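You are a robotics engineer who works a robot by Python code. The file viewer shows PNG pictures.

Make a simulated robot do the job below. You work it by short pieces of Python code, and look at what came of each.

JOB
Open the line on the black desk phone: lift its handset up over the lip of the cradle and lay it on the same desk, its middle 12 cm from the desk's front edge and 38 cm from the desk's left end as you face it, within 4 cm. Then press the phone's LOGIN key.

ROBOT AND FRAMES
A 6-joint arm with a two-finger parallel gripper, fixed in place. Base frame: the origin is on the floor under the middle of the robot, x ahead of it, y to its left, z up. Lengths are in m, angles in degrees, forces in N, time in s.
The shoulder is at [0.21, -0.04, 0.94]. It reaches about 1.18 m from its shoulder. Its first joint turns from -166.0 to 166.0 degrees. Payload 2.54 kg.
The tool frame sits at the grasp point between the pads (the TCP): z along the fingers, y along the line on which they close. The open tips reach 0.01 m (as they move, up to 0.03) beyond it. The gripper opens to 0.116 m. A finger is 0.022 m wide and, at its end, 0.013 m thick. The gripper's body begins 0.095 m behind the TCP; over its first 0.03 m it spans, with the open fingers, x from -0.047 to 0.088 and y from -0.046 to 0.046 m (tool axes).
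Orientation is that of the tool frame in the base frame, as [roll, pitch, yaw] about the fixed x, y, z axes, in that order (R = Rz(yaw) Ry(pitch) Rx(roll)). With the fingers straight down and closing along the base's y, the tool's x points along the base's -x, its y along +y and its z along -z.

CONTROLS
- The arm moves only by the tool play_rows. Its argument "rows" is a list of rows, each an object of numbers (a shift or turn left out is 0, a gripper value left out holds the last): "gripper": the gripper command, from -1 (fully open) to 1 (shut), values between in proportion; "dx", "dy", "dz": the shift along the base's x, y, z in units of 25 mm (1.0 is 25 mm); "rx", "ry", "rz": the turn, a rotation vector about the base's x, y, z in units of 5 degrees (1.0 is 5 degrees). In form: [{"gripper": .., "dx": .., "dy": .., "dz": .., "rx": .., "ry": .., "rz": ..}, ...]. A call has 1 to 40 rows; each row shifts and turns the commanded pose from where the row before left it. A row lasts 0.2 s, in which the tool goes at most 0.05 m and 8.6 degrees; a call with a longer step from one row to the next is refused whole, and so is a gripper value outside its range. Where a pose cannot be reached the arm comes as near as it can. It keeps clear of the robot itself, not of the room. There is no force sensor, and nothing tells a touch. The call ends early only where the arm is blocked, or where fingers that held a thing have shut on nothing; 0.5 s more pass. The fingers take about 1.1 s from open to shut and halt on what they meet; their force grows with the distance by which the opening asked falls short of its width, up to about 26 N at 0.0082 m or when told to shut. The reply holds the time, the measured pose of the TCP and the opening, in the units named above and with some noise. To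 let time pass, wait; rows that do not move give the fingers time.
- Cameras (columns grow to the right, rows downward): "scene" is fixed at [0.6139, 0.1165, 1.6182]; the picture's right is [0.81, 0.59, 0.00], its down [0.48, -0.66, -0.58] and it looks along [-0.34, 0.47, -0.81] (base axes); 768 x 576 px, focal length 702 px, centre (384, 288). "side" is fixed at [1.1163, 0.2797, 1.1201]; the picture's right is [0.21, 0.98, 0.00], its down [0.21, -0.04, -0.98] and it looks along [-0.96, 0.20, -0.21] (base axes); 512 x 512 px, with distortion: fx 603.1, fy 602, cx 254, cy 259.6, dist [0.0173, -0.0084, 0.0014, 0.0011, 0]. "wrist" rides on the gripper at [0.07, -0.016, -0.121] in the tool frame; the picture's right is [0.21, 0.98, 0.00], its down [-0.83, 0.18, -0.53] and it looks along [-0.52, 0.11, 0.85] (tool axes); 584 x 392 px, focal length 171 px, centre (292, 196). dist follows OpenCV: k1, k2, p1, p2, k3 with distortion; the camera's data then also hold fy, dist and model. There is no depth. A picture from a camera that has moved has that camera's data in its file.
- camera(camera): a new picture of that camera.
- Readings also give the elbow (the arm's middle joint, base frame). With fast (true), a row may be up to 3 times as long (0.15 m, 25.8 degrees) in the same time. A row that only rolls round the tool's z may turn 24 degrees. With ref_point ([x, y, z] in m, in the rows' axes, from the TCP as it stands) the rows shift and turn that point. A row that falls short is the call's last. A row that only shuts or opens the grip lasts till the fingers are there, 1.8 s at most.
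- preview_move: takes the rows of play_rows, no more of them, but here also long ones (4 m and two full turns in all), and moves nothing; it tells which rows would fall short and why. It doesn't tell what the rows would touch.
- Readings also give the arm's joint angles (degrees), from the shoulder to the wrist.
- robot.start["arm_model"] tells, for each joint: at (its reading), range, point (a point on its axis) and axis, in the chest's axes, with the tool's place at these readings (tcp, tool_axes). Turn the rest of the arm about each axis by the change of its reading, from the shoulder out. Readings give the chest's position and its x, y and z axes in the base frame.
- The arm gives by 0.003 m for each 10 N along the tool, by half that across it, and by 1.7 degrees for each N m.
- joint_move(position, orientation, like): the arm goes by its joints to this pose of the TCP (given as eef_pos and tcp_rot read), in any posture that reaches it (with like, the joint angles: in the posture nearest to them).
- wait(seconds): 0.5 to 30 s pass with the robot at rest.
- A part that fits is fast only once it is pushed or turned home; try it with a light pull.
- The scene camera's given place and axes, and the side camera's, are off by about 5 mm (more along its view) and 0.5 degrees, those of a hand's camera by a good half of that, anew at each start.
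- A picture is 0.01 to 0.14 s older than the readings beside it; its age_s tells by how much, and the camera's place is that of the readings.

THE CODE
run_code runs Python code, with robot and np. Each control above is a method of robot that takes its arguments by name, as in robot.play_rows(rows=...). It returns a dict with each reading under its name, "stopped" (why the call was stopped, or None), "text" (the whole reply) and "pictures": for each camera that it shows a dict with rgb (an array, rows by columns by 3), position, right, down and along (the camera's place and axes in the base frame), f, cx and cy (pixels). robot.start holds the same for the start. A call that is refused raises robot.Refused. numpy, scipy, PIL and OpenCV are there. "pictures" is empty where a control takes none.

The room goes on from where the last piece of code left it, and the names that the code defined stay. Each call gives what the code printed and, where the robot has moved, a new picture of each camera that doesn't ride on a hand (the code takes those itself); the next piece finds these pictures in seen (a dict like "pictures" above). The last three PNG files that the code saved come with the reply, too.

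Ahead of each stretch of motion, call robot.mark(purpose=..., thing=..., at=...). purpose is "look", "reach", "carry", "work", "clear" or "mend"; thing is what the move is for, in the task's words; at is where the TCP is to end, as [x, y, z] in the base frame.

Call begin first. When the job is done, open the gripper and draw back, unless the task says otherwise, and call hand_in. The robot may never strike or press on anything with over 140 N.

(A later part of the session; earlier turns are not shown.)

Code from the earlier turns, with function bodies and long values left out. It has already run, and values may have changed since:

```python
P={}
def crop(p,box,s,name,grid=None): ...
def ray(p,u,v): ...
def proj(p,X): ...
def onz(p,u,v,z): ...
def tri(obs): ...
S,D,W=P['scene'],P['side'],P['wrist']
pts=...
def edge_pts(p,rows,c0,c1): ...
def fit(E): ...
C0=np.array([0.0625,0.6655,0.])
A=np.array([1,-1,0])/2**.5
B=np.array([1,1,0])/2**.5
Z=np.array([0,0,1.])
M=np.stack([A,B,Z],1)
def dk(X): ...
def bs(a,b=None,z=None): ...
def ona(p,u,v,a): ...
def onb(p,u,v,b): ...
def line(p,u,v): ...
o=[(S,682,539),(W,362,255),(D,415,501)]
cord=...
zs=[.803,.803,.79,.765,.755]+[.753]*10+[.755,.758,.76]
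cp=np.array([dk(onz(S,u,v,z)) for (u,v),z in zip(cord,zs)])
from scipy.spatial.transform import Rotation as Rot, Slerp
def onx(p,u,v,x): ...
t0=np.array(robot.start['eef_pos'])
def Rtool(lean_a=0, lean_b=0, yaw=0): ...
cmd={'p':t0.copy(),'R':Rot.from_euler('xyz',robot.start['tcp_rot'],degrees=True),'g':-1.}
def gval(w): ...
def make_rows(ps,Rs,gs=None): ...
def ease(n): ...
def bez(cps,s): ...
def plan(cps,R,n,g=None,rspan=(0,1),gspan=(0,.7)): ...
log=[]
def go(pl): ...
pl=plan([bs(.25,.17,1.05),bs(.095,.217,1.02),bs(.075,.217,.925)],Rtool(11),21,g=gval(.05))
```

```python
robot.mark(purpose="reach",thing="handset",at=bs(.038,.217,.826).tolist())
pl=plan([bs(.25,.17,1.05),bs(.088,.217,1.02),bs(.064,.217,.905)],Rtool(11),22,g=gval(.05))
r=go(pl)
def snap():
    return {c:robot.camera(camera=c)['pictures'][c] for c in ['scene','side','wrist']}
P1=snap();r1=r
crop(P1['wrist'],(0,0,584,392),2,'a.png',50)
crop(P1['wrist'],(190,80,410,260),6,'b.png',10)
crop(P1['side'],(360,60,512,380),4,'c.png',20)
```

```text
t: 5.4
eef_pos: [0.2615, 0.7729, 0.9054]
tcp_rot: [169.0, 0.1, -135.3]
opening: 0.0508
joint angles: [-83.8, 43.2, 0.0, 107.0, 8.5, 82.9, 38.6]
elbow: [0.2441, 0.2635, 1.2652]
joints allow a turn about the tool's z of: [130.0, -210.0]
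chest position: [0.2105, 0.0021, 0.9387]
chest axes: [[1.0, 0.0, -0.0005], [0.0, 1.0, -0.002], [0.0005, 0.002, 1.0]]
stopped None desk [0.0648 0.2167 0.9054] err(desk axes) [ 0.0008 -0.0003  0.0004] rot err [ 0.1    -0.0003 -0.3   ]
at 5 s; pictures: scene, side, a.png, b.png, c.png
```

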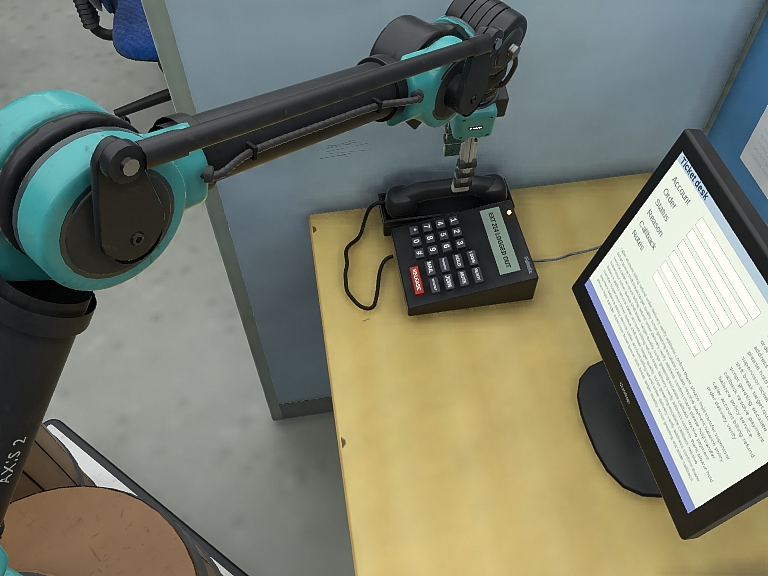

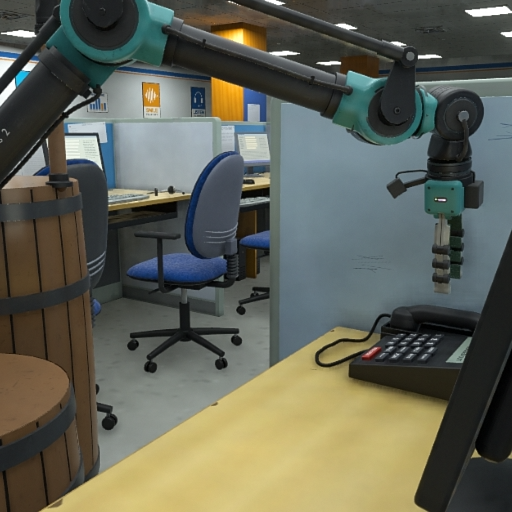

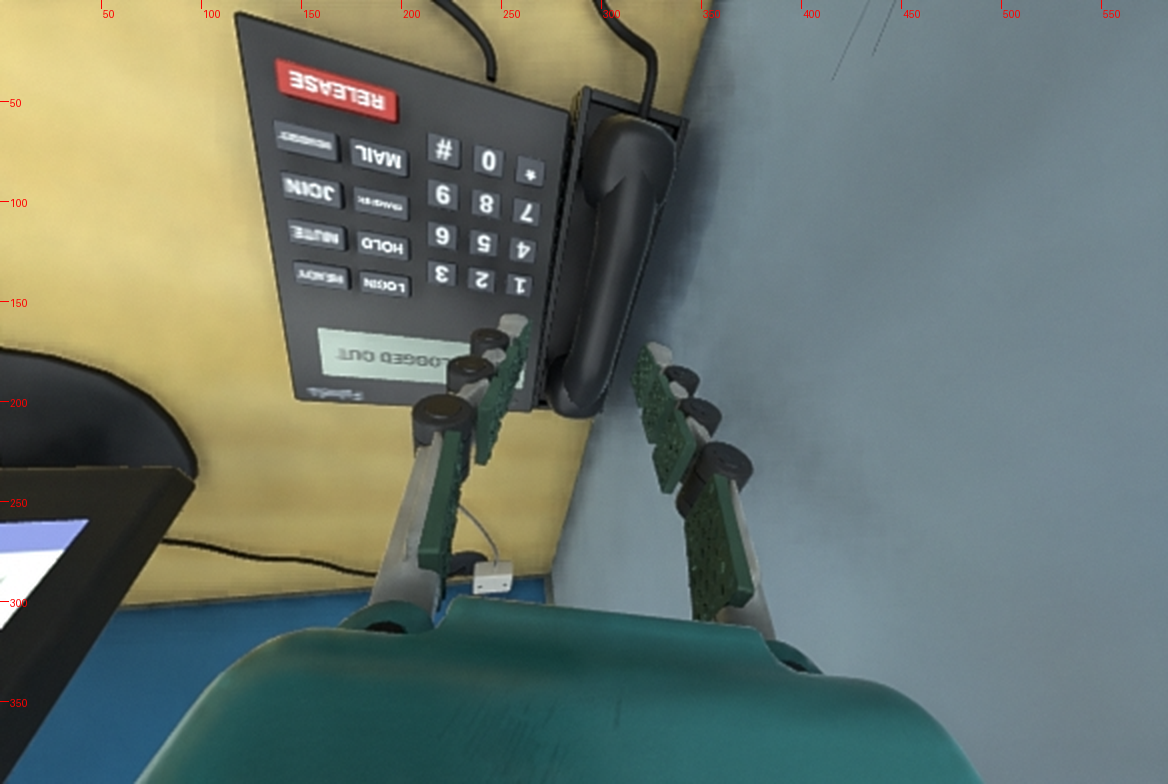

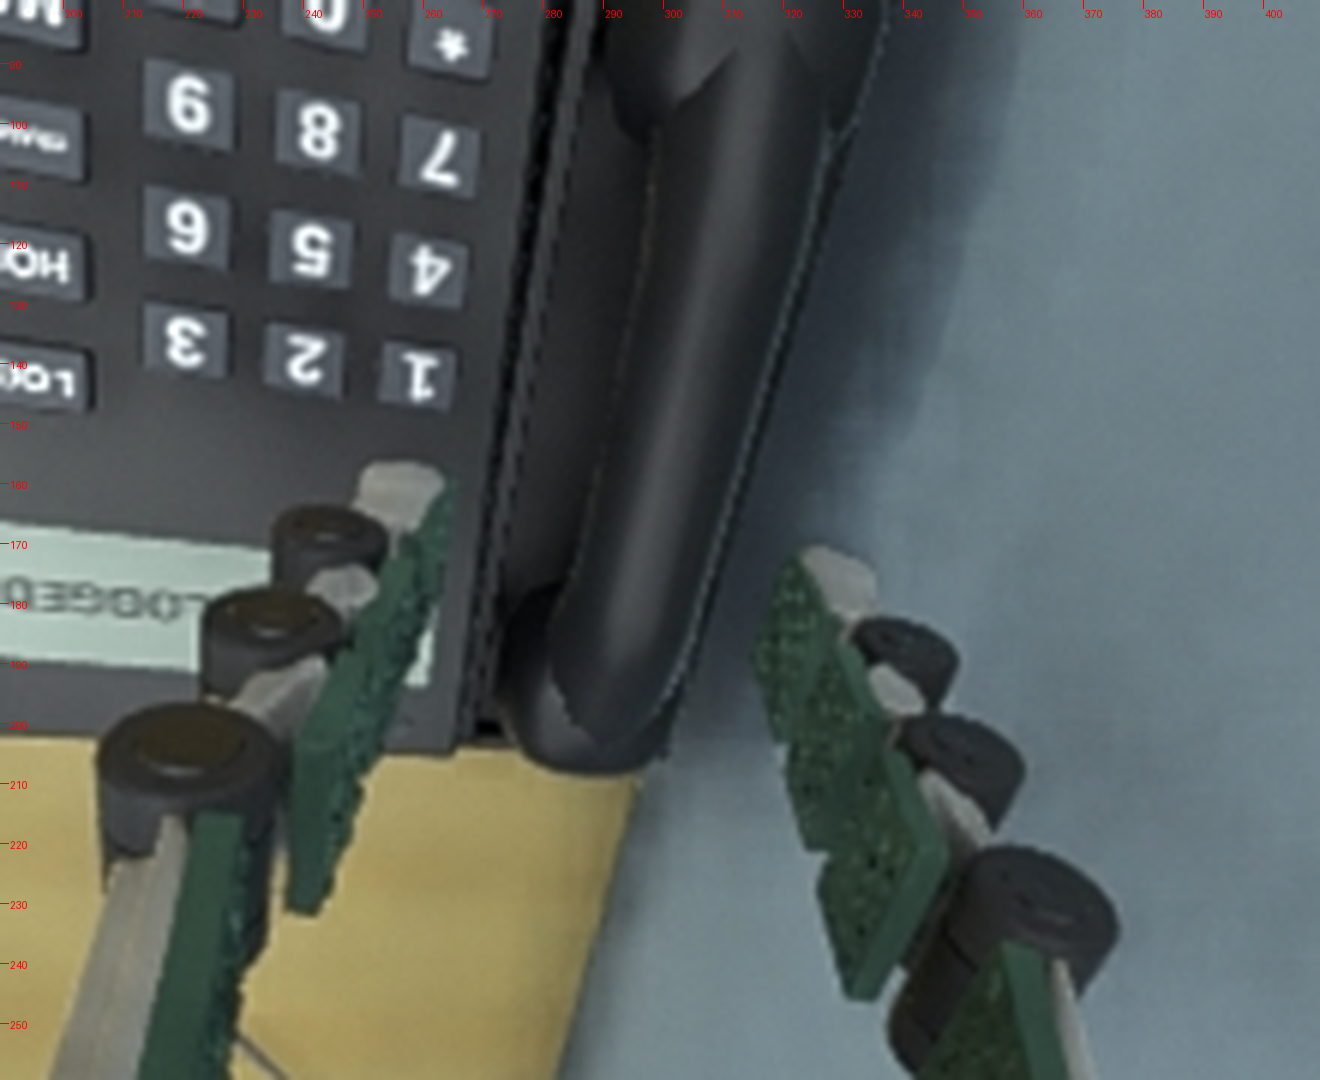

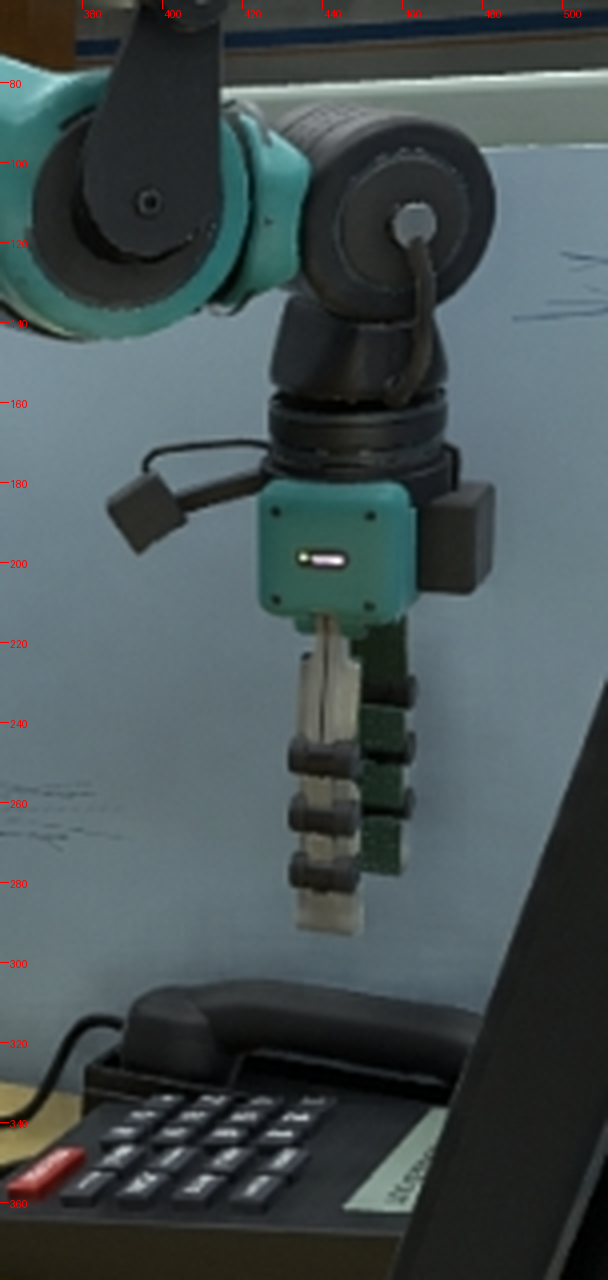

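```python
def avg(c,n=8):
    ps=[robot.camera(camera=c)['pictures'][c] for _ in range(n)]
    p=dict(ps[0]);p['rgb']=np.mean([q['rgb'] for q in ps],0).round().astype('uint8')
    for k in ['position','right','down','along']: p[k]=np.mean([q[k] for q in ps],0)
    return p
P1={c:avg(c) for c in ['scene','side','wrist']}
print({k:v for k,v in P1['wrist'].items() if k!='rgb'})
rr=robot.camera(camera='wrist');print(rr.keys(),rr['text'])
crop(P1['wrist'],(110,0,360,215),6,'a.png',10)
crop(P1['scene'],(425,95,515,205),10,'b.png',10)
crop(P1['side'],(410,170,490,300),9,'c.png',10)
```

```text
{'position': array([0.2389, 0.6964, 1.0215]), 'right': array([-0.8269,  0.5304,  0.1868]), 'down': array([0.533 , 0.6334, 0.561 ]), 'along': array([ 0.1793,  0.5634, -0.8065]), 'f': 171.2, 'cx': 292.0, 'cy': 196.0, 'age_s': 0.088}
dict_keys(['stopped', 'text', 'taken', 'pictures']) taken
at 5 s; pictures: a.png, b.png, c.png
```

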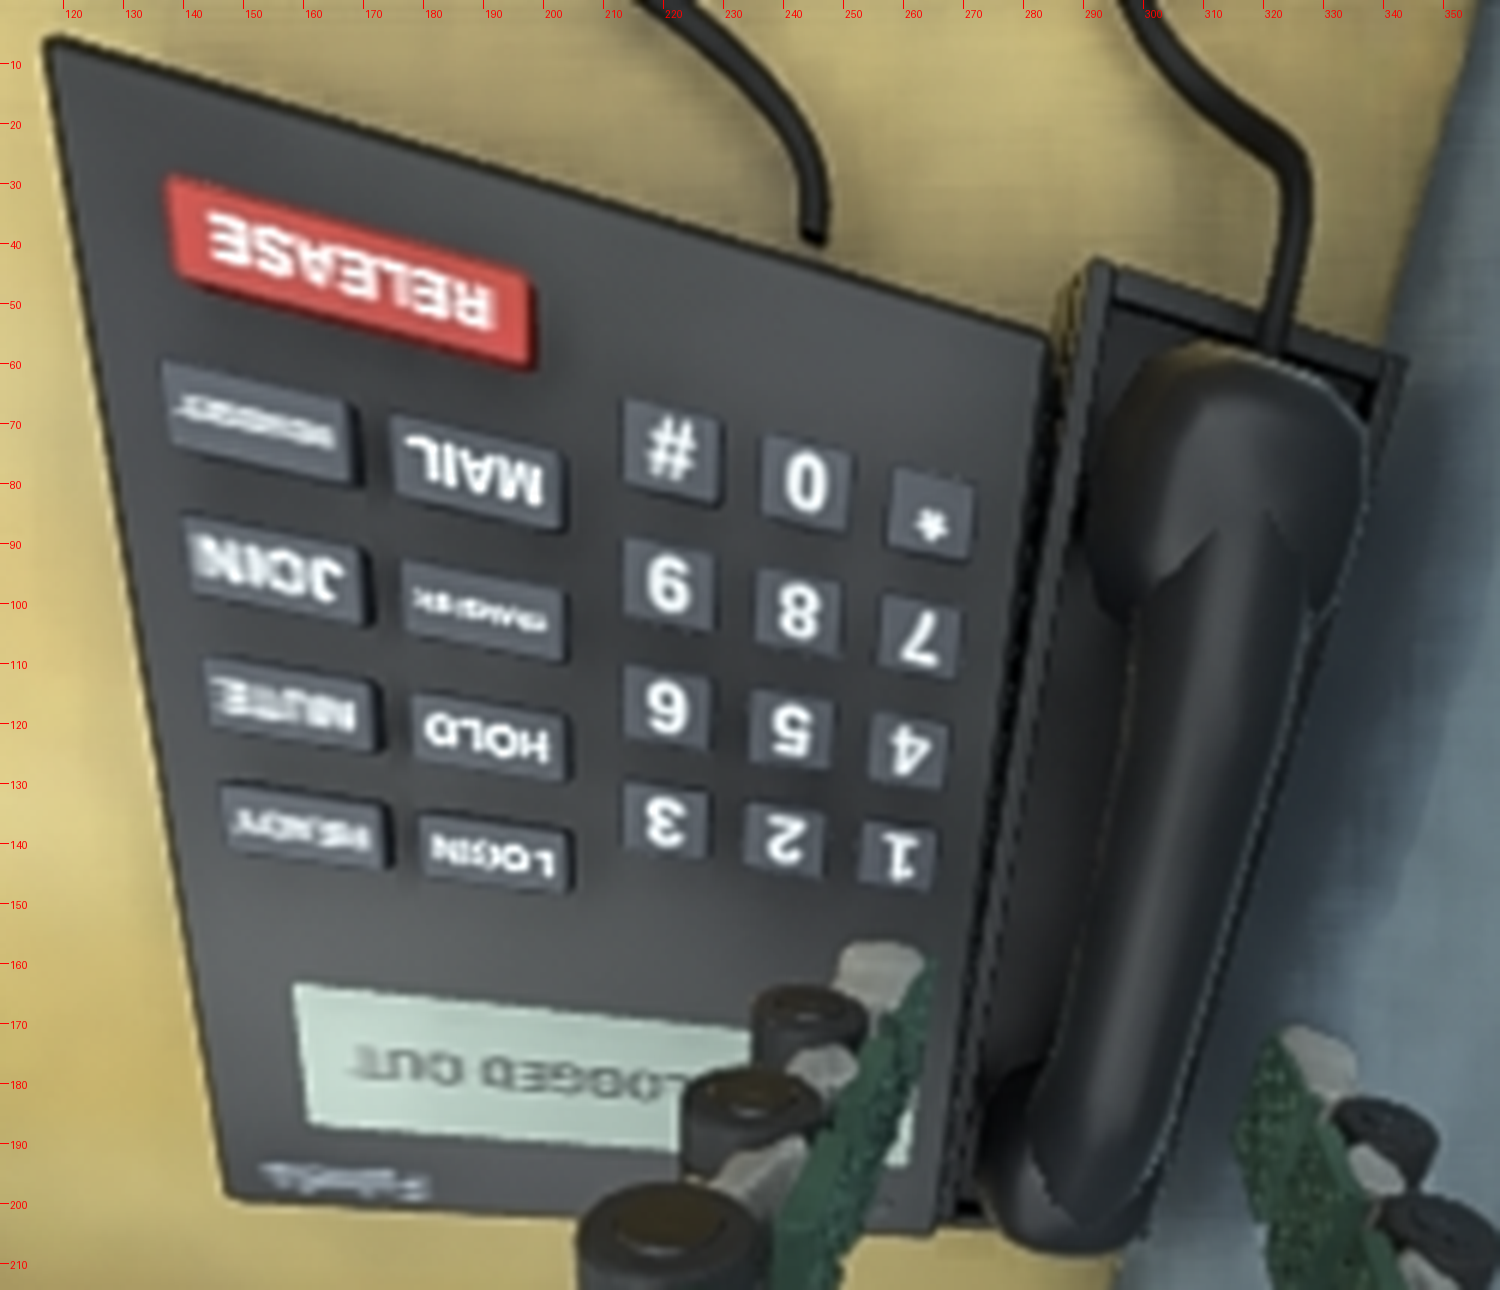

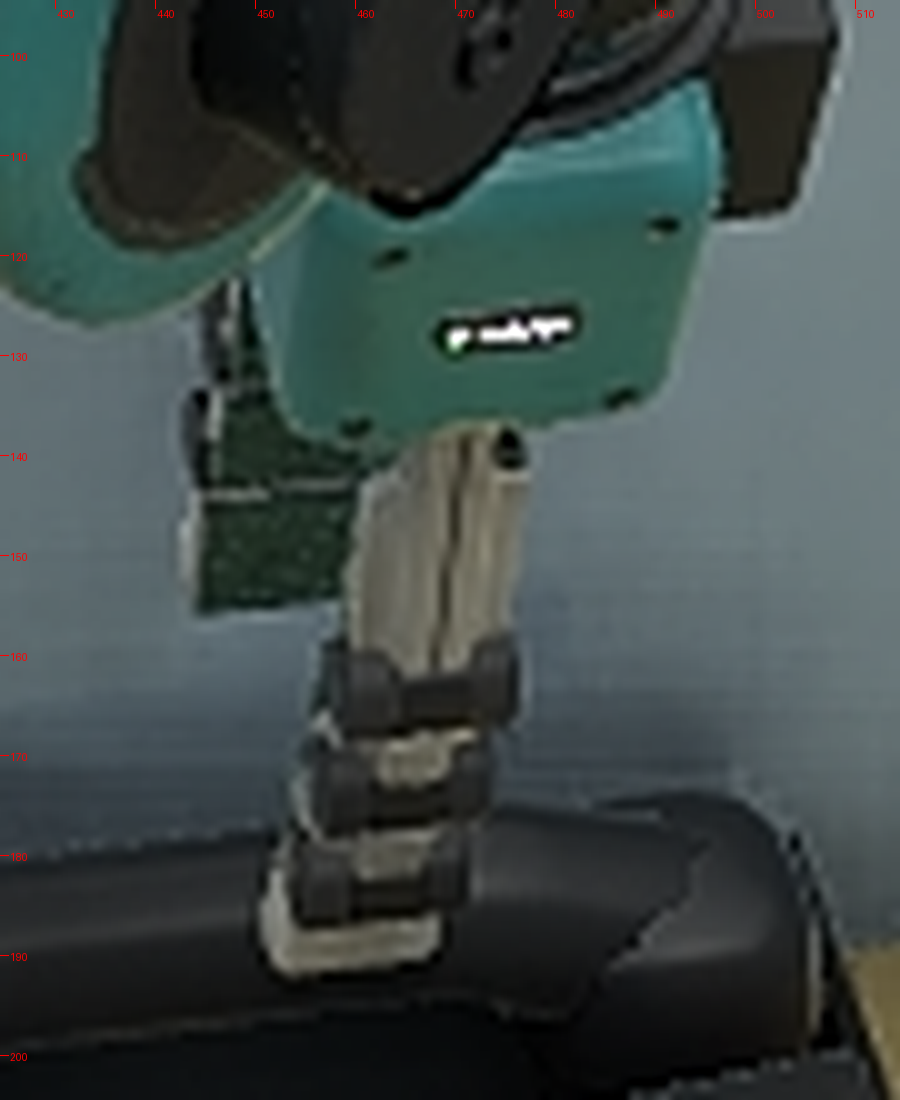

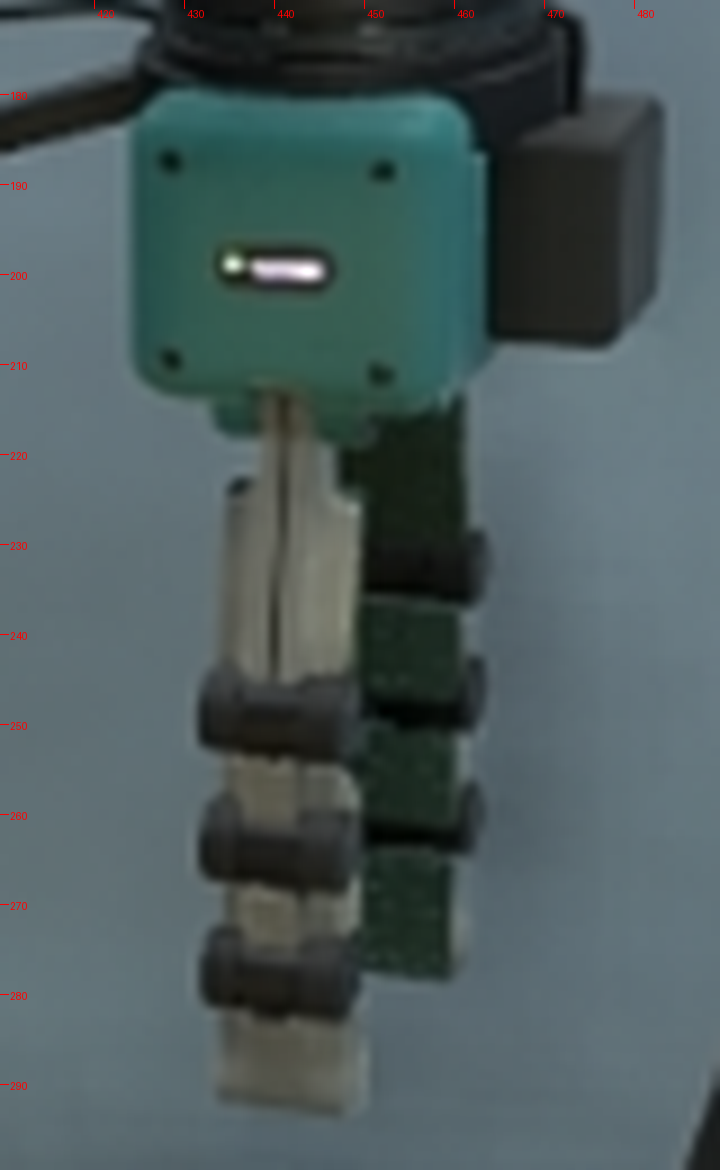

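```python
from scipy.optimize import least_squares
crop(P['wrist'],(85,145,235,245),8,'a.png',10)
crop(P['wrist'],(340,180,470,300),8,'b.png',10)
crop(P1['scene'],(385,195,545,320),8,'c.png',10)
```

```text
at 5 s; pictures: a.png, b.png, c.png
```

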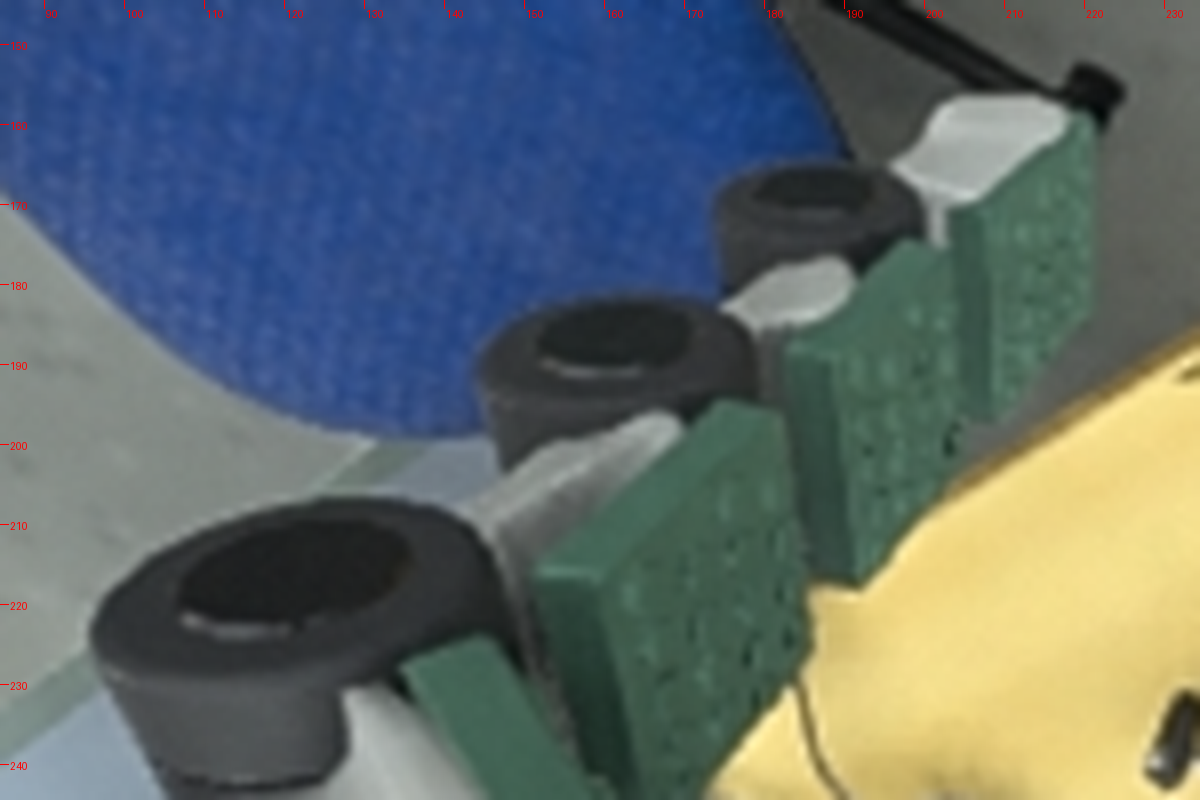

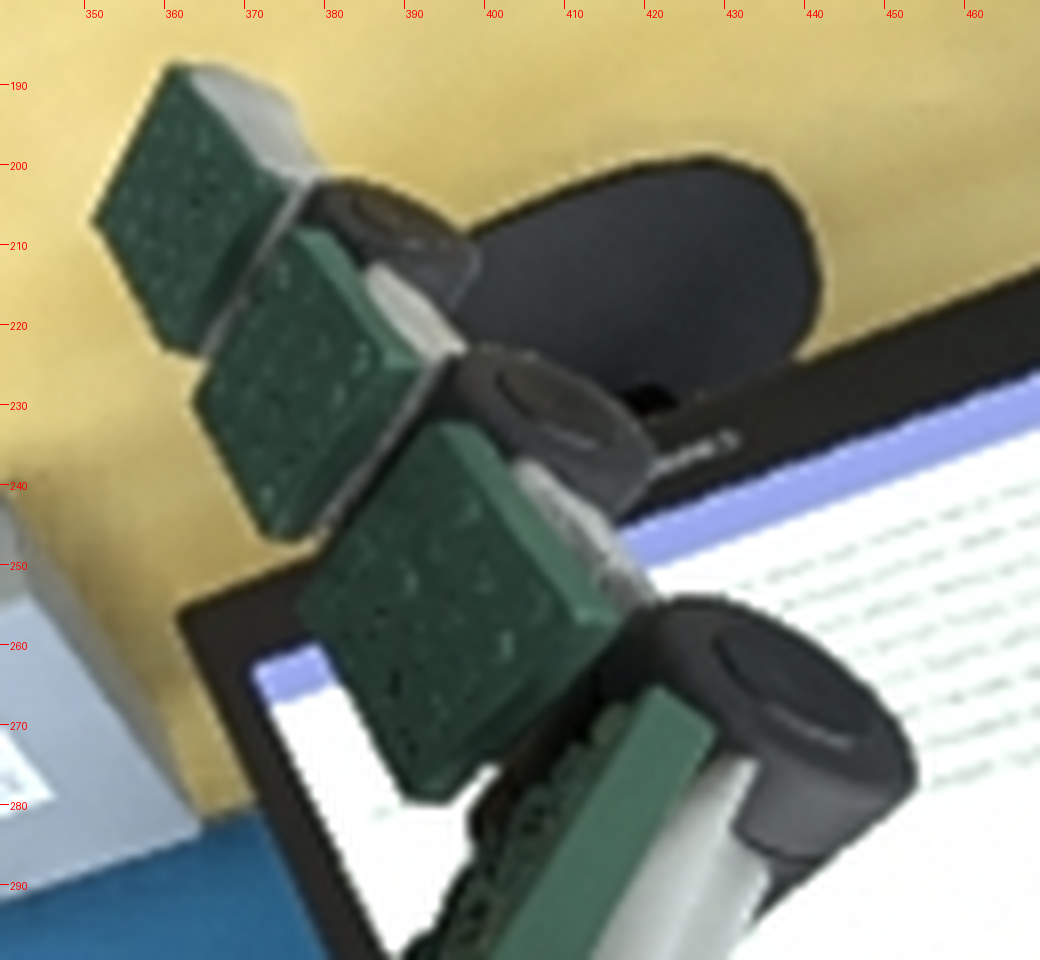

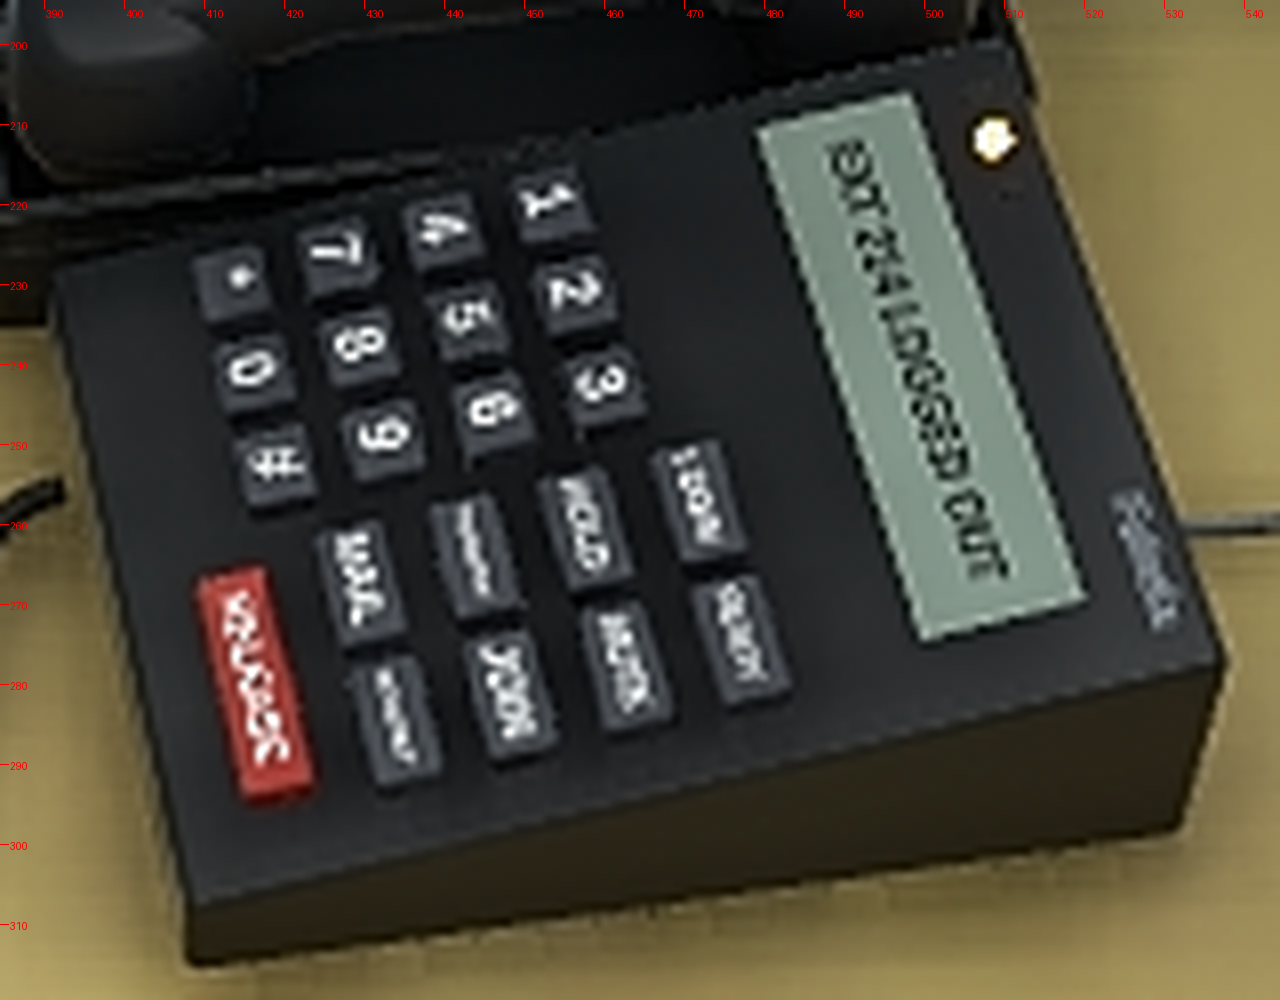

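```python
def cv(box,s): return lambda X,Y:(box[0]+X/s-.5,box[1]+Y/s-.5)
s8=cv((385,195),8);w1=cv((110,0),6);d6=cv((300,280),6);w0=cv((440,0),5)
def pose(r): return np.array(r['eef_pos']),Rot.from_euler('xyz',r['tcp_rot'],degrees=True).as_matrix(),r['opening']
T={0:pose(robot.start),1:pose(r1)}
CAM={'S':(S,'S',None),'D':(D,'D',None),'W0':(W,'W',0),'W1':(P1['wrist'],'W',1)}
OB={
'corner':{'S':(308.5,214.7),'D':(337.2,326)},
'fr_bot':{'S':s8(189,967),'D':(348.5,376.5),'W0':(481.9,101.1)},
'fr_top':{'S':s8(187,908),'D':(349.2,364),'W0':(491.1,101.5),'W1':w1(43,38)},
'fl_top':{'S':s8(48,271),'W1':w1(1047,343),'D':d6(515,335)},
'br_top':{'S':s8(1227,660),'W0':(505.5,176.5),'W1':w1(226,1199)},
'br_bot':{'S':s8(1182,828),'W0':(484.7,168.1)},
'led':{'S':s8(993,139),'W0':(576.7,145.7)},
'login':{'S':s8(698,497),'D':(432,348.8),'W0':(535.5,133.3),'W1':w1(492,853)},
'ready':{'S':s8(741,634),'D':d6(747,459),'W0':w0(386,707),'W1':w1(303,826)},
'hold':{'S':s8(585,524),'D':d6(710,416),'W0':w0(474,620),'W1':w1(487,737)},
'mute':{'S':s8(626,662),'D':d6(664,456),'W0':w0(381,664),'W1':w1(286,704)},
'join':{'S':s8(510,690),'D':d6(578,454),'W0':w0(373,617),'W1':w1(270,569)},
'mail':{'S':s8(360,579),'D':d6(541,413),'W0':w0(464,522),'W1':w1(475,470)},
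'red':{'S':s8(255,680),'D':(371.5,351.2),'W0':(520.5,97.5),'W1':w1(352,270)},
'scratch':{'S':(365.7,319.5),'D':(313.7,368.8),'W0':(481.9,68.7)},
'chip':{'S':(313.5,228.9),'D':(331.8,330.3)},
'chip2':{'S':(343,442),'D':(214,404),'W0':(382.5,98.5)},
'hash':{'S':s8(277,465),'D':(390.2,342.3),'W0':(551.3,89.7),'W1':w1(672,449)},
'three':{'S':s8(602,383),'D':(429.3,342.8),'W0':(553.9,120),'W1':w1(666,820)},
'one':{'S':s8(548,201),'D':(438,334.7),'W1':w1(899,855)},
'star':{'S':s8(240,277),'D':(401.3,334.2),'W1':w1(932,525)},
'zero':{'S':s8(252,369),'D':d6(575,352),'W0':w0(636,411),'W1':w1(807,481)},
'eight':{'S':s8(359,343),'D':d6(650,353),'W0':w0(640,466),'W1':w1(798,611)},
'lcd1':{'S':s8(921,642),'D':d6(874,492),'W0':w0(366,777),'W1':w1(293,984)},
'lcd2':{'S':s8(1087,599),'W0':w0(375,836),'W1':w1(309,1123)},
'lcd3':{'S':s8(911,92),'W1':w1(907,1166)},
'crad_fr':{'S':(383.2,222.3),'D':(381.3,326.3),'W1':w1(1092,257)},
'crad_fl':{'S':(377.7,193.2),'W1':w1(1411,358)},
'monbl':{'S':(572,288),'W0':(496,203)},
'p1':{'S':(319,158.3),'D':(352.8,268)},
'p2':{'S':(370.5,149),'D':(391,269),'W1':(415.5,40)},
'p4':{'S':(367,142.8),'D':(390,261.7),'W1':(435.7,27.5)},
}
# gripper observations: (cam, pose idx, kind, args, uv)
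GO=[]
for k,uv in enumerate([(121.5,215.5),(161.3,186.3),(186,167.8)]): GO.append(('W0',0,'k',(k,-1,1),uv))
for k,uv in enumerate([(438.7,265),(408.8,230.3),(388.7,207)]): GO.append(('W0',0,'k',(k,1,1),uv))
for k,uv in enumerate([(220.8,203.2),(234.7,181.5),(244.1,166.5)]): GO.append(('W1',1,'k',(k,-1,1),uv))
for k,uv in enumerate([(363.2,229),(349.8,204.5),(340.5,187)]): GO.append(('W1',1,'k',(k,1,1),uv))
for k,uv in enumerate([(119.5,126),(120,149.5),(120.3,172.3)]): GO.append(('D',0,'k',(k,1,-1),uv))
for k,uv in enumerate([(440.5,249),(440.5,263.6),(440.5,277.5)]): GO.append(('D',1,'k',(k,-1,0),uv))
for k,uv in enumerate([(467.3,163.5),(464.7,172.8),(462.3,181.8)]): GO.append(('S',1,'k',(k,-1,0),uv))
for c,l in {'S':[(463.6,120.1),(491,116.7),(460.1,137.1),(486.7,134.2)],'D':[(428.4,187.3),(452.1,188.4),(428.4,209.3),(451.8,211)]}.items():
    for a,uv in zip([(1,0),(-1,0),(1,1),(-1,1)],l): GO.append((c,1,'s',a,uv))
def corr(p,kind,x,Rt=None):
    e=x[{'S':0,'D':6,'W':12}[kind]:][:6]
    Rc=np.stack([p['right'],p['down'],p['along']],1)
    Rn=Rc@Rot.from_rotvec(e[3:]).as_matrix()
    q=dict(p);q['position']=p['position']+Rc@e[:3];q['right'],q['down'],q['along']=Rn.T
    q['cx']=p['cx']-.5;q['cy']=p['cy']-.5
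    return q
def gpt(g,i,kind,a):
    if kind=='k': return np.array([a[2]*g[0],a[1]*(T[i][2]/2+g[1]+g[7+2*i+1]),g[7+2*i]-(2-a[0])*g[2]])
    return np.array([a[0]*g[3],g[4],g[5+a[1]]])
def BA(verbose=True):
    names=list(OB);ng=7+2*len(T)
    g0=[.0135,.0135,.024,.017,-.046,-.14,-.105]
    for i in sorted(T): g0+=[-.0975+np.sqrt(.0527**2-(T[i][2]/2+.0135-.03)**2)+.0486,0]
    g0=np.array(g0)
    X0=np.array([tri([(CAM[c][0],*uv) for c,uv in OB[n].items()])[0] for n in names])
    x0=np.r_[np.zeros(18),g0,np.zeros(6*len(T)),X0.ravel()]
    sig=np.r_[[.005,.005,.008],[.009]*3,[.005,.005,.008],[.009]*3,[.003]*3,[.005]*3]
    gs=np.r_[[.003]*4,.001,.01,.01,[.004,.0004]*len(T)]
    def un(x):
        g=x[18:18+ng];pe=x[18+ng:18+ng+6*len(T)].reshape(-1,6);X=x[18+ng+6*len(T):].reshape(-1,3)
        cs={};Ts={}
        for i in T:
            Q=Rot.from_rotvec(pe[i,3:]).as_matrix();Ts[i]=(T[i][0]+pe[i,:3],Q@T[i][1],Q)
        for c,(p,kind,i) in CAM.items():
            q=corr(p,kind,x)
            if i is not None:
                Q=Ts[i][2];q['position']=Ts[i][0]+Q@(q['position']-T[i][0])
                for k in ['right','down','along']: q[k]=Q@q[k]
            cs[c]=q
        return g,pe,X,cs,Ts
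    def f(x):
        g,pe,X,cs,Ts=un(x);res=[]
        for n,Xi in zip(names,X):
            for c,uv in OB[n].items(): res.append((proj(cs[c],Xi)[0]-uv)/.5)
        for c,i,kind,a,uv in GO:
            res.append((proj(cs[c],Ts[i][0]+Ts[i][1]@gpt(g,i,kind,a))[0]-uv)/.6)
        return np.r_[np.concatenate(res),x[:18]/sig,(g-g0)/gs,(pe/np.r_[[.0004]*3,[.0012]*3]).ravel()]
    s=least_squares(f,x0,loss='soft_l1',f_scale=2,x_scale=.001)
    g,pe,X,cs,Ts=un(s.x)
    print('rms',np.sqrt(np.mean(s.fun**2)),'max',np.abs(s.fun).max());print(s.x[:18].reshape(3,6));print(g)
    if verbose:
        for n,Xi in zip(names,X): print(n,dk(Xi),[round(float(np.linalg.norm(proj(cs[c],Xi)[0]-uv)),1) for c,uv in OB[n].items()])
        print([round(float(np.linalg.norm(proj(cs[c],Ts[i][0]+Ts[i][1]@gpt(g,i,kind,a))[0]-uv)),1) for c,i,kind,a,uv in GO])
    return s.x,cs,dict(zip(names,X))
xb,CS,XW=BA()
print('handle tangents')
for n,(p,u,v) in {'Stop':(CS['S'],445,178.3),'Sbot':(CS['S'],447,196.8),'Dtop':(CS['D'],445,306.8),'Dbot':(CS['D'],445,324.3)}.items():
    print(n,[ona(p,u,v,a) for a in (.02,.05)])
for n,(u,v) in {'Wl':(292.5,144),'Wr':(314.5,148),'Wl2':(297,120),'Wr2':(322.5,124),'cupL':(290.5,80),'cupR':(337.5,78)}.items():
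    print(n,[dk(onz(CS['W1'],u,v,z)) for z in (.80,.815,.83)])
print('desk left',[dk(onz(CS['W1'],u,v,.75)) for u,v in [(354,2),(341,52),(295.5,211),(283,256)]])
```

```text
rms 0.6331249431114216 max 3.8274592622906387
[[-0.0014  0.0027  0.0056  0.0065 -0.005   0.0061]
 [-0.0065  0.0003  0.0067  0.0031  0.0037  0.0055]
 [ 0.0007 -0.0007  0.0022 -0.0004  0.0024 -0.0015]]
[ 0.0124  0.0137  0.0244  0.0171 -0.0422 -0.1432 -0.1093 -0.0168  0.0002
  0.001  -0.0002]
corner [-0.0064 -0.0044  0.7502] [0.2, 0.2]
fr_bot [0.22   0.1203 0.7561] [0.3, 0.3, 0.4]
fr_top [0.2195 0.1206 0.7756] [0.9, 0.2, 0.2, 0.4]
fl_top [0.0681 0.1205 0.7765] [0.8, 0.6, 0.4]
br_top [0.2194 0.3067 0.8085] [0.2, 0.4, 0.1]
br_bot [0.2183 0.3082 0.7547] [0.0, 0.0]
led [0.0935 0.298  0.8102] [0.1, 0.1]
login [0.1629 0.2248 0.8023] [0.2, 1.1, 0.2, 0.5]
ready [0.1945 0.2245 0.8015] [0.3, 0.2, 0.2, 0.1]
hold [0.1628 0.2038 0.7984] [0.1, 1.0, 0.3, 0.3]
mute [0.1948 0.2039 0.7984] [0.1, 0.3, 0.2, 0.1]
join [0.1949 0.1829 0.7946] [0.1, 0.1, 0.4, 0.2]
mail [0.1629 0.1617 0.7912] [0.1, 0.2, 0.4, 0.1]
red [0.1792 0.1388 0.7869] [0.3, 0.2, 0.6, 0.1]
scratch [0.2139 0.058  0.7521] [0.1, 0.3, 0.4]
chip [0.0274 0.0005 0.7521] [0.1, 0.1]
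chip2 [0.3988 0.001  0.753 ] [0.4, 0.5, 0.1]
hash [0.1321 0.1519 0.7892] [0.3, 0.3, 0.1, 0.2]
three [0.132  0.2134 0.8003] [0.1, 0.3, 0.5, 0.3]
one [0.0861 0.2132 0.8001] [0.2, 0.1, 0.1]
star [0.0863 0.1536 0.7898] [0.1, 0.1, 0.0]
zero [0.1091 0.1516 0.7893] [0.1, 0.1, 0.2, 0.0]
eight [0.1092 0.1723 0.7932] [0.0, 0.1, 0.0, 0.0]
lcd1 [0.2014 0.2565 0.8022] [0.4, 0.3, 0.0, 0.3]
lcd2 [0.2014 0.2866 0.8074] [0.2, 0.4, 0.2]
lcd3 [0.0761 0.2866 0.8067] [0.1, 0.1]
crad_fr [0.0645 0.1094 0.7895] [0.6, 0.8, 0.2]
crad_fl [0.0032 0.1091 0.791 ] [0.2, 0.1]
monbl [0.2714 0.3321 0.847 ] [0.0, 0.0]
p1 [-0.0103  0.0229  0.8677] [0.1, 0.1]
p2 [-0.0082  0.1008  0.876 ] [0.4, 1.7, 0.2]
p4 [-0.0088  0.0963  0.8886] [0.2, 0.7, 0.1]
[1.0, 0.2, 0.3, 0.7, 0.6, 1.5, 0.8, 0.6, 0.8, 0.9, 1.0, 1.1, 0.8, 0.1, 1.0, 0.7, 0.3, 0.5, 1.4, 0.3, 0.6, 0.1, 0.4, 0.4, 0.2, 0.3, 0.2, 0.1, 0.2]
handle tangents
Stop [array([0.02  , 0.2136, 0.8233]), array([0.05  , 0.2051, 0.8546])]
Sbot [array([0.02  , 0.2196, 0.7805]), array([0.05  , 0.2109, 0.8134])]
Dtop [array([0.02  , 0.2042, 0.8283]), array([0.05 , 0.212, 0.837])]
Dbot [array([0.02  , 0.2059, 0.7978]), array([0.05  , 0.2137, 0.8074])]
Wl [array([0.0434, 0.2089, 0.8   ]), array([0.0474, 0.2046, 0.815 ]), array([0.0513, 0.2004, 0.83  ])]
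Wr [array([0.0118, 0.2095, 0.8   ]), array([0.0179, 0.2052, 0.815 ]), array([0.0241, 0.2009, 0.83  ])]
Wl2 [array([0.0443, 0.1791, 0.8   ]), array([0.0482, 0.1769, 0.815 ]), array([0.0521, 0.1747, 0.83  ])]
Wr2 [array([0.0105, 0.1778, 0.8   ]), array([0.0167, 0.1756, 0.815 ]), array([0.0229, 0.1735, 0.83  ])]
cupL [array([0.0608, 0.1412, 0.8   ]), array([0.0636, 0.1416, 0.815 ]), array([0.0664, 0.142 , 0.83  ])]
cupR [array([0.0088, 0.1279, 0.8   ]), array([0.0151, 0.1292, 0.815 ]), array([0.0214, 0.1305, 0.83  ])]
desk left [array([-0.005 ,  0.0517,  0.75  ]), array([-0.0067,  0.0966,  0.75  ]), array([-0.0072,  0.3601,  0.75  ]), array([-0.0085,  0.5077,  0.75  ])]
at 5 s; pictures: none, as the robot has not moved
```

```python
print('ends',ona(CS['S'],385.5,203,.034),ona(CS['S'],504.5,187,.034))
R=Rtool(11);zt=R.as_matrix()[:,2]
H=bs(.0348,.2125,.817);G=H-.018*zt
print(dk(G))
robot.mark(purpose="reach",thing="handset",at=G.tolist())
pl=plan([G-.058*zt,G-.04*zt,G],R,9,g=gval(.043),gspan=(0,.1))
r2=go(pl)
P2={c:avg(c,4) for c in ['scene','side','wrist']}
crop(P2['wrist'],(140,40,440,300),4,'a.png',20)
crop(P2['scene'],(370,130,530,250),8,'b.png',10)
crop(P2['side'],(370,220,490,360),8,'c.png',10)
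```

```text
ends [0.034  0.1171 0.7992] [0.034  0.3083 0.802 ]
[0.0382 0.2125 0.8347]
t: 7.5
eef_pos: [0.2386, 0.7891, 0.8361]
tcp_rot: [169.0, 0.1, -135.3]
opening: 0.0433
joint angles: [-85.6, 48.5, 0.0, 113.5, 8.3, 82.6, 40.3]
elbow: [0.2351, 0.2948, 1.2364]
joints allow a turn about the tool's z of: [130.0, -210.0]
chest position: [0.2105, 0.0022, 0.9387]
chest axes: [[1.0, 0.0, -0.0005], [0.0, 1.0, -0.0022], [0.0005, 0.0022, 1.0]]
stopped None desk [0.0371 0.2119 0.8361] err(desk axes) [-0.0011 -0.0006  0.0014] rot err [ 0.1    -0.0003 -0.3   ]
at 8 s; pictures: scene, side, a.png, b.png, c.png
```

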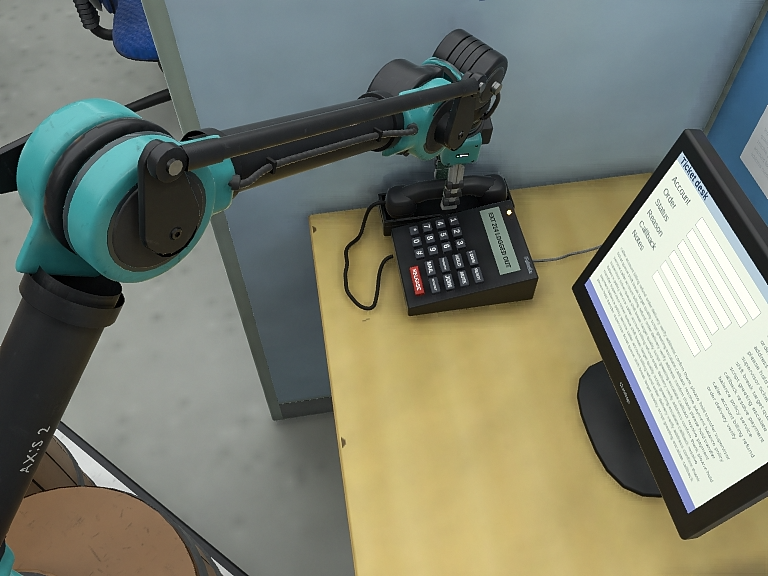

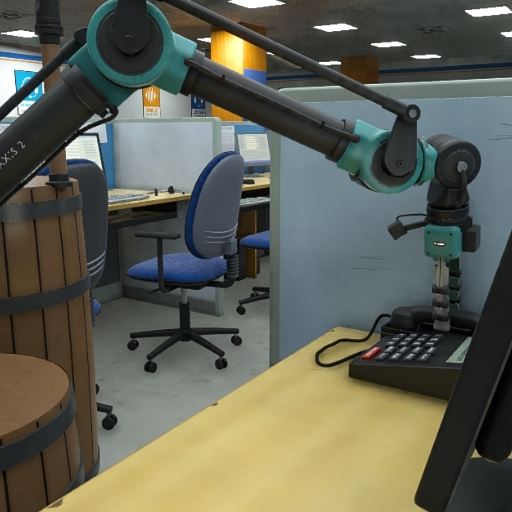

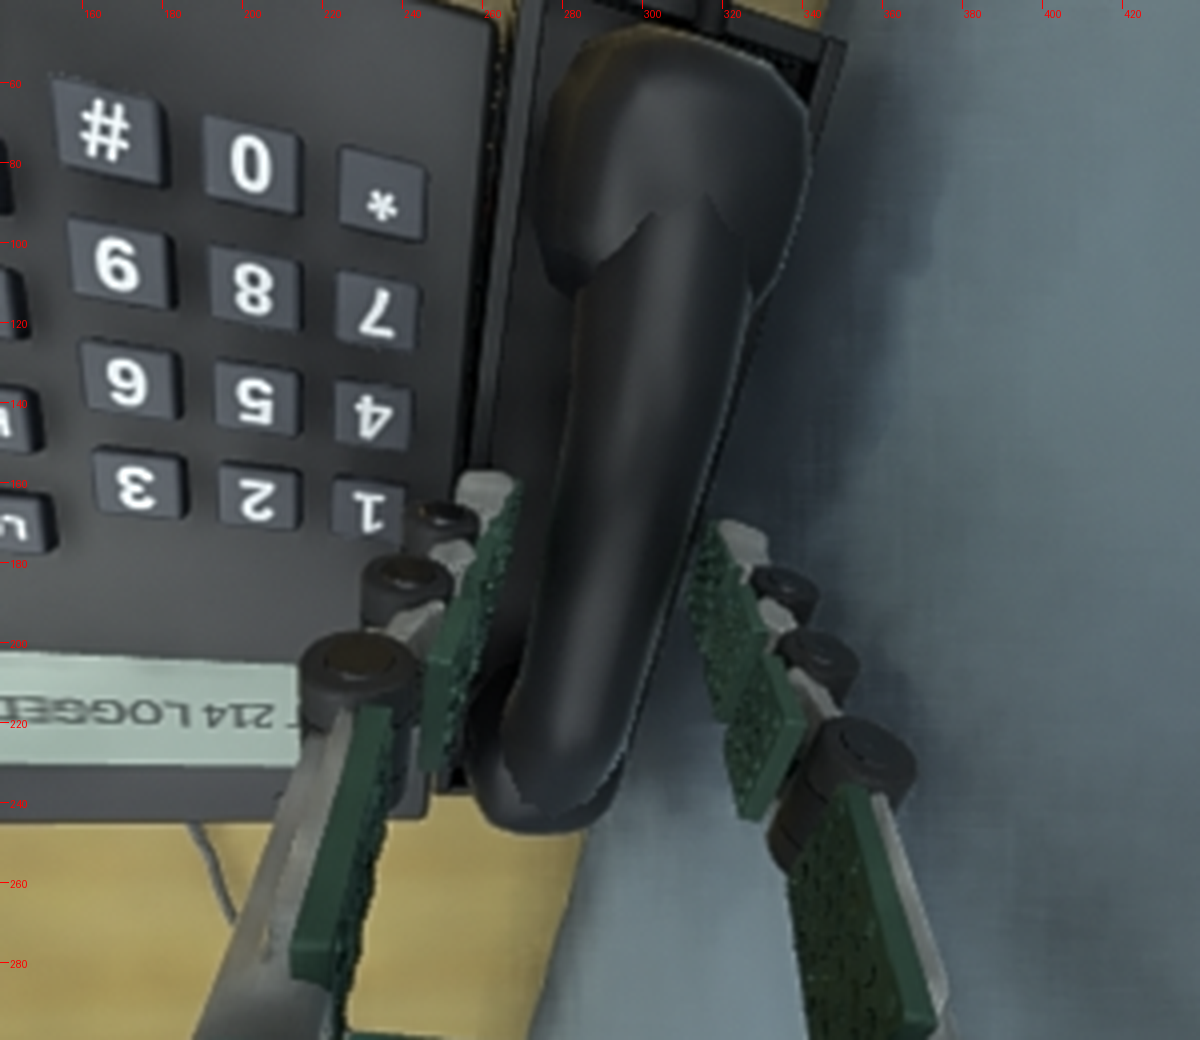

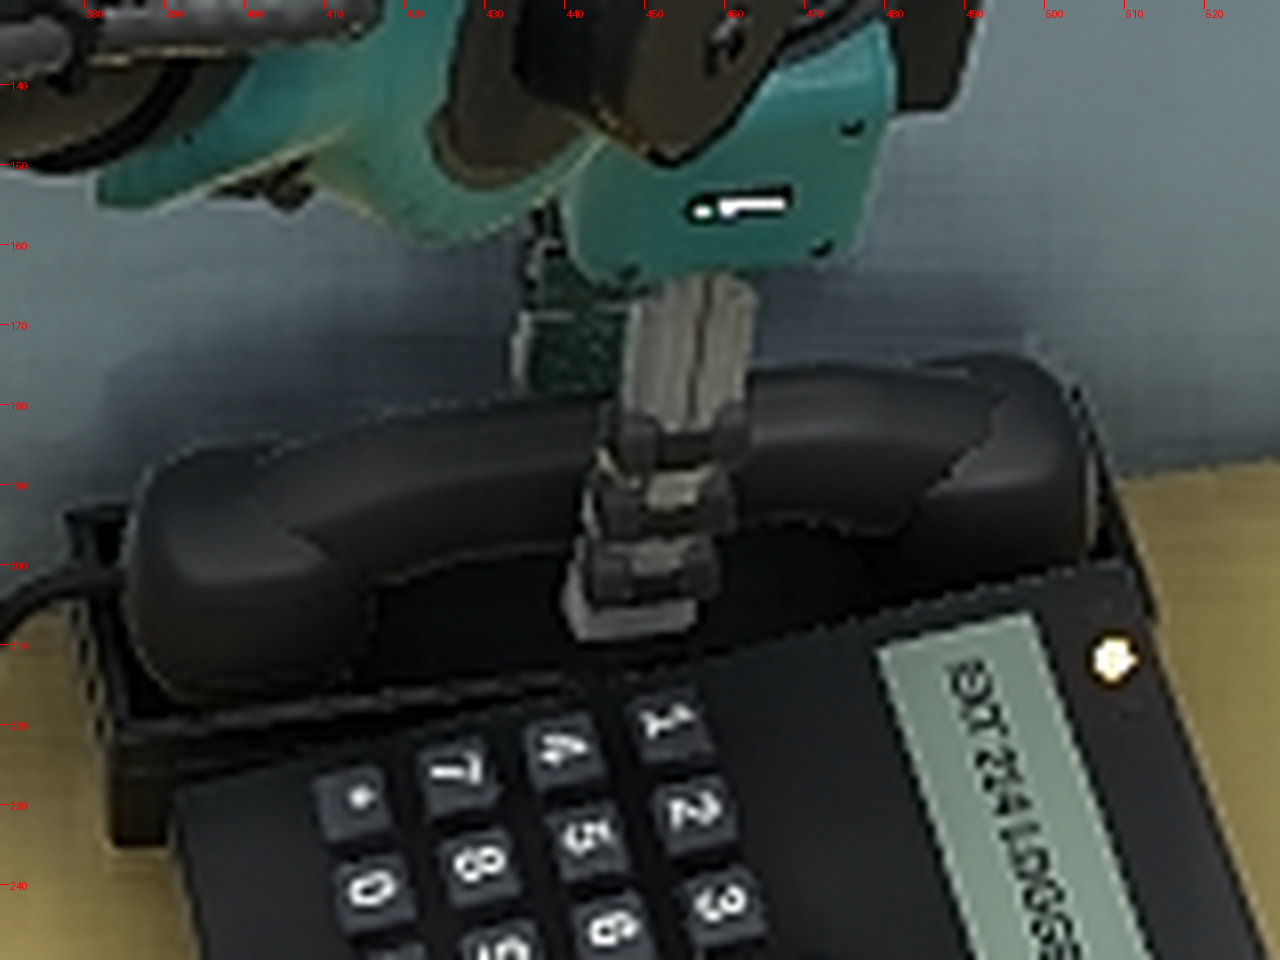

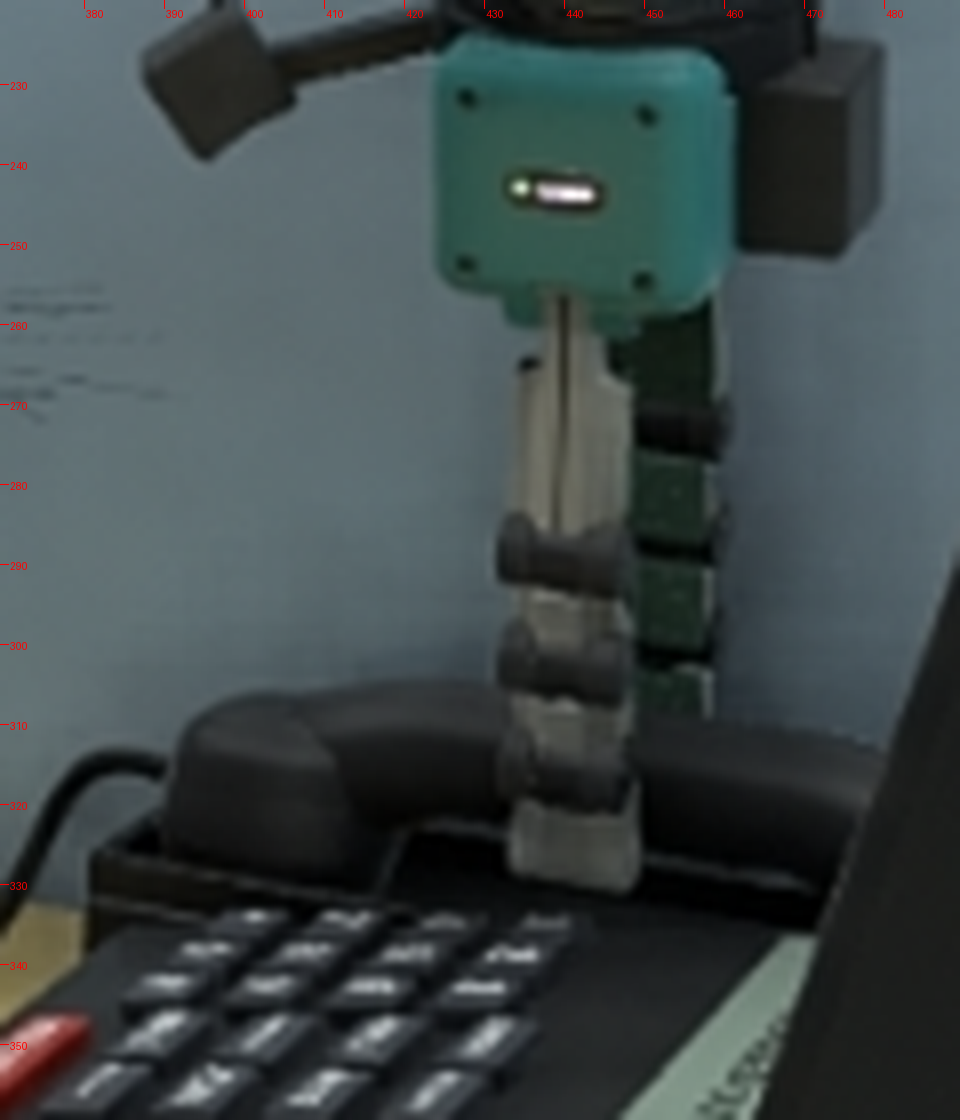

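```python
r3=go(dict(rows=[{'gripper':1.0}],p=cmd['p'],R=cmd['R'],g=1.))
P3={c:avg(c,4) for c in ['scene','side','wrist']}
crop(P3['wrist'],(140,40,440,300),4,'a.png',20)
crop(P3['side'],(370,220,490,360),8,'c.png',10)
```

```text
t: 8.3
eef_pos: [0.2399, 0.7884, 0.8361]
tcp_rot: [169.2, -0.1, -135.3]
opening: 0.0326
joint angles: [-85.6, 48.5, 0.0, 113.3, 8.3, 82.9, 40.3]
elbow: [0.236, 0.2936, 1.236]
joints allow a turn about the tool's z of: [130.0, -210.0]
chest position: [0.2105, 0.0021, 0.9387]
chest axes: [[1.0, 0.0, -0.0005], [0.0, 1.0, -0.002], [0.0005, 0.002, 1.0]]
stopped None desk [0.0385 0.2123 0.8361] err(desk axes) [ 0.0003 -0.0002  0.0014] rot err [-0.1005 -0.1997 -0.2998]
at 8 s; pictures: scene, side, a.png, c.png
```

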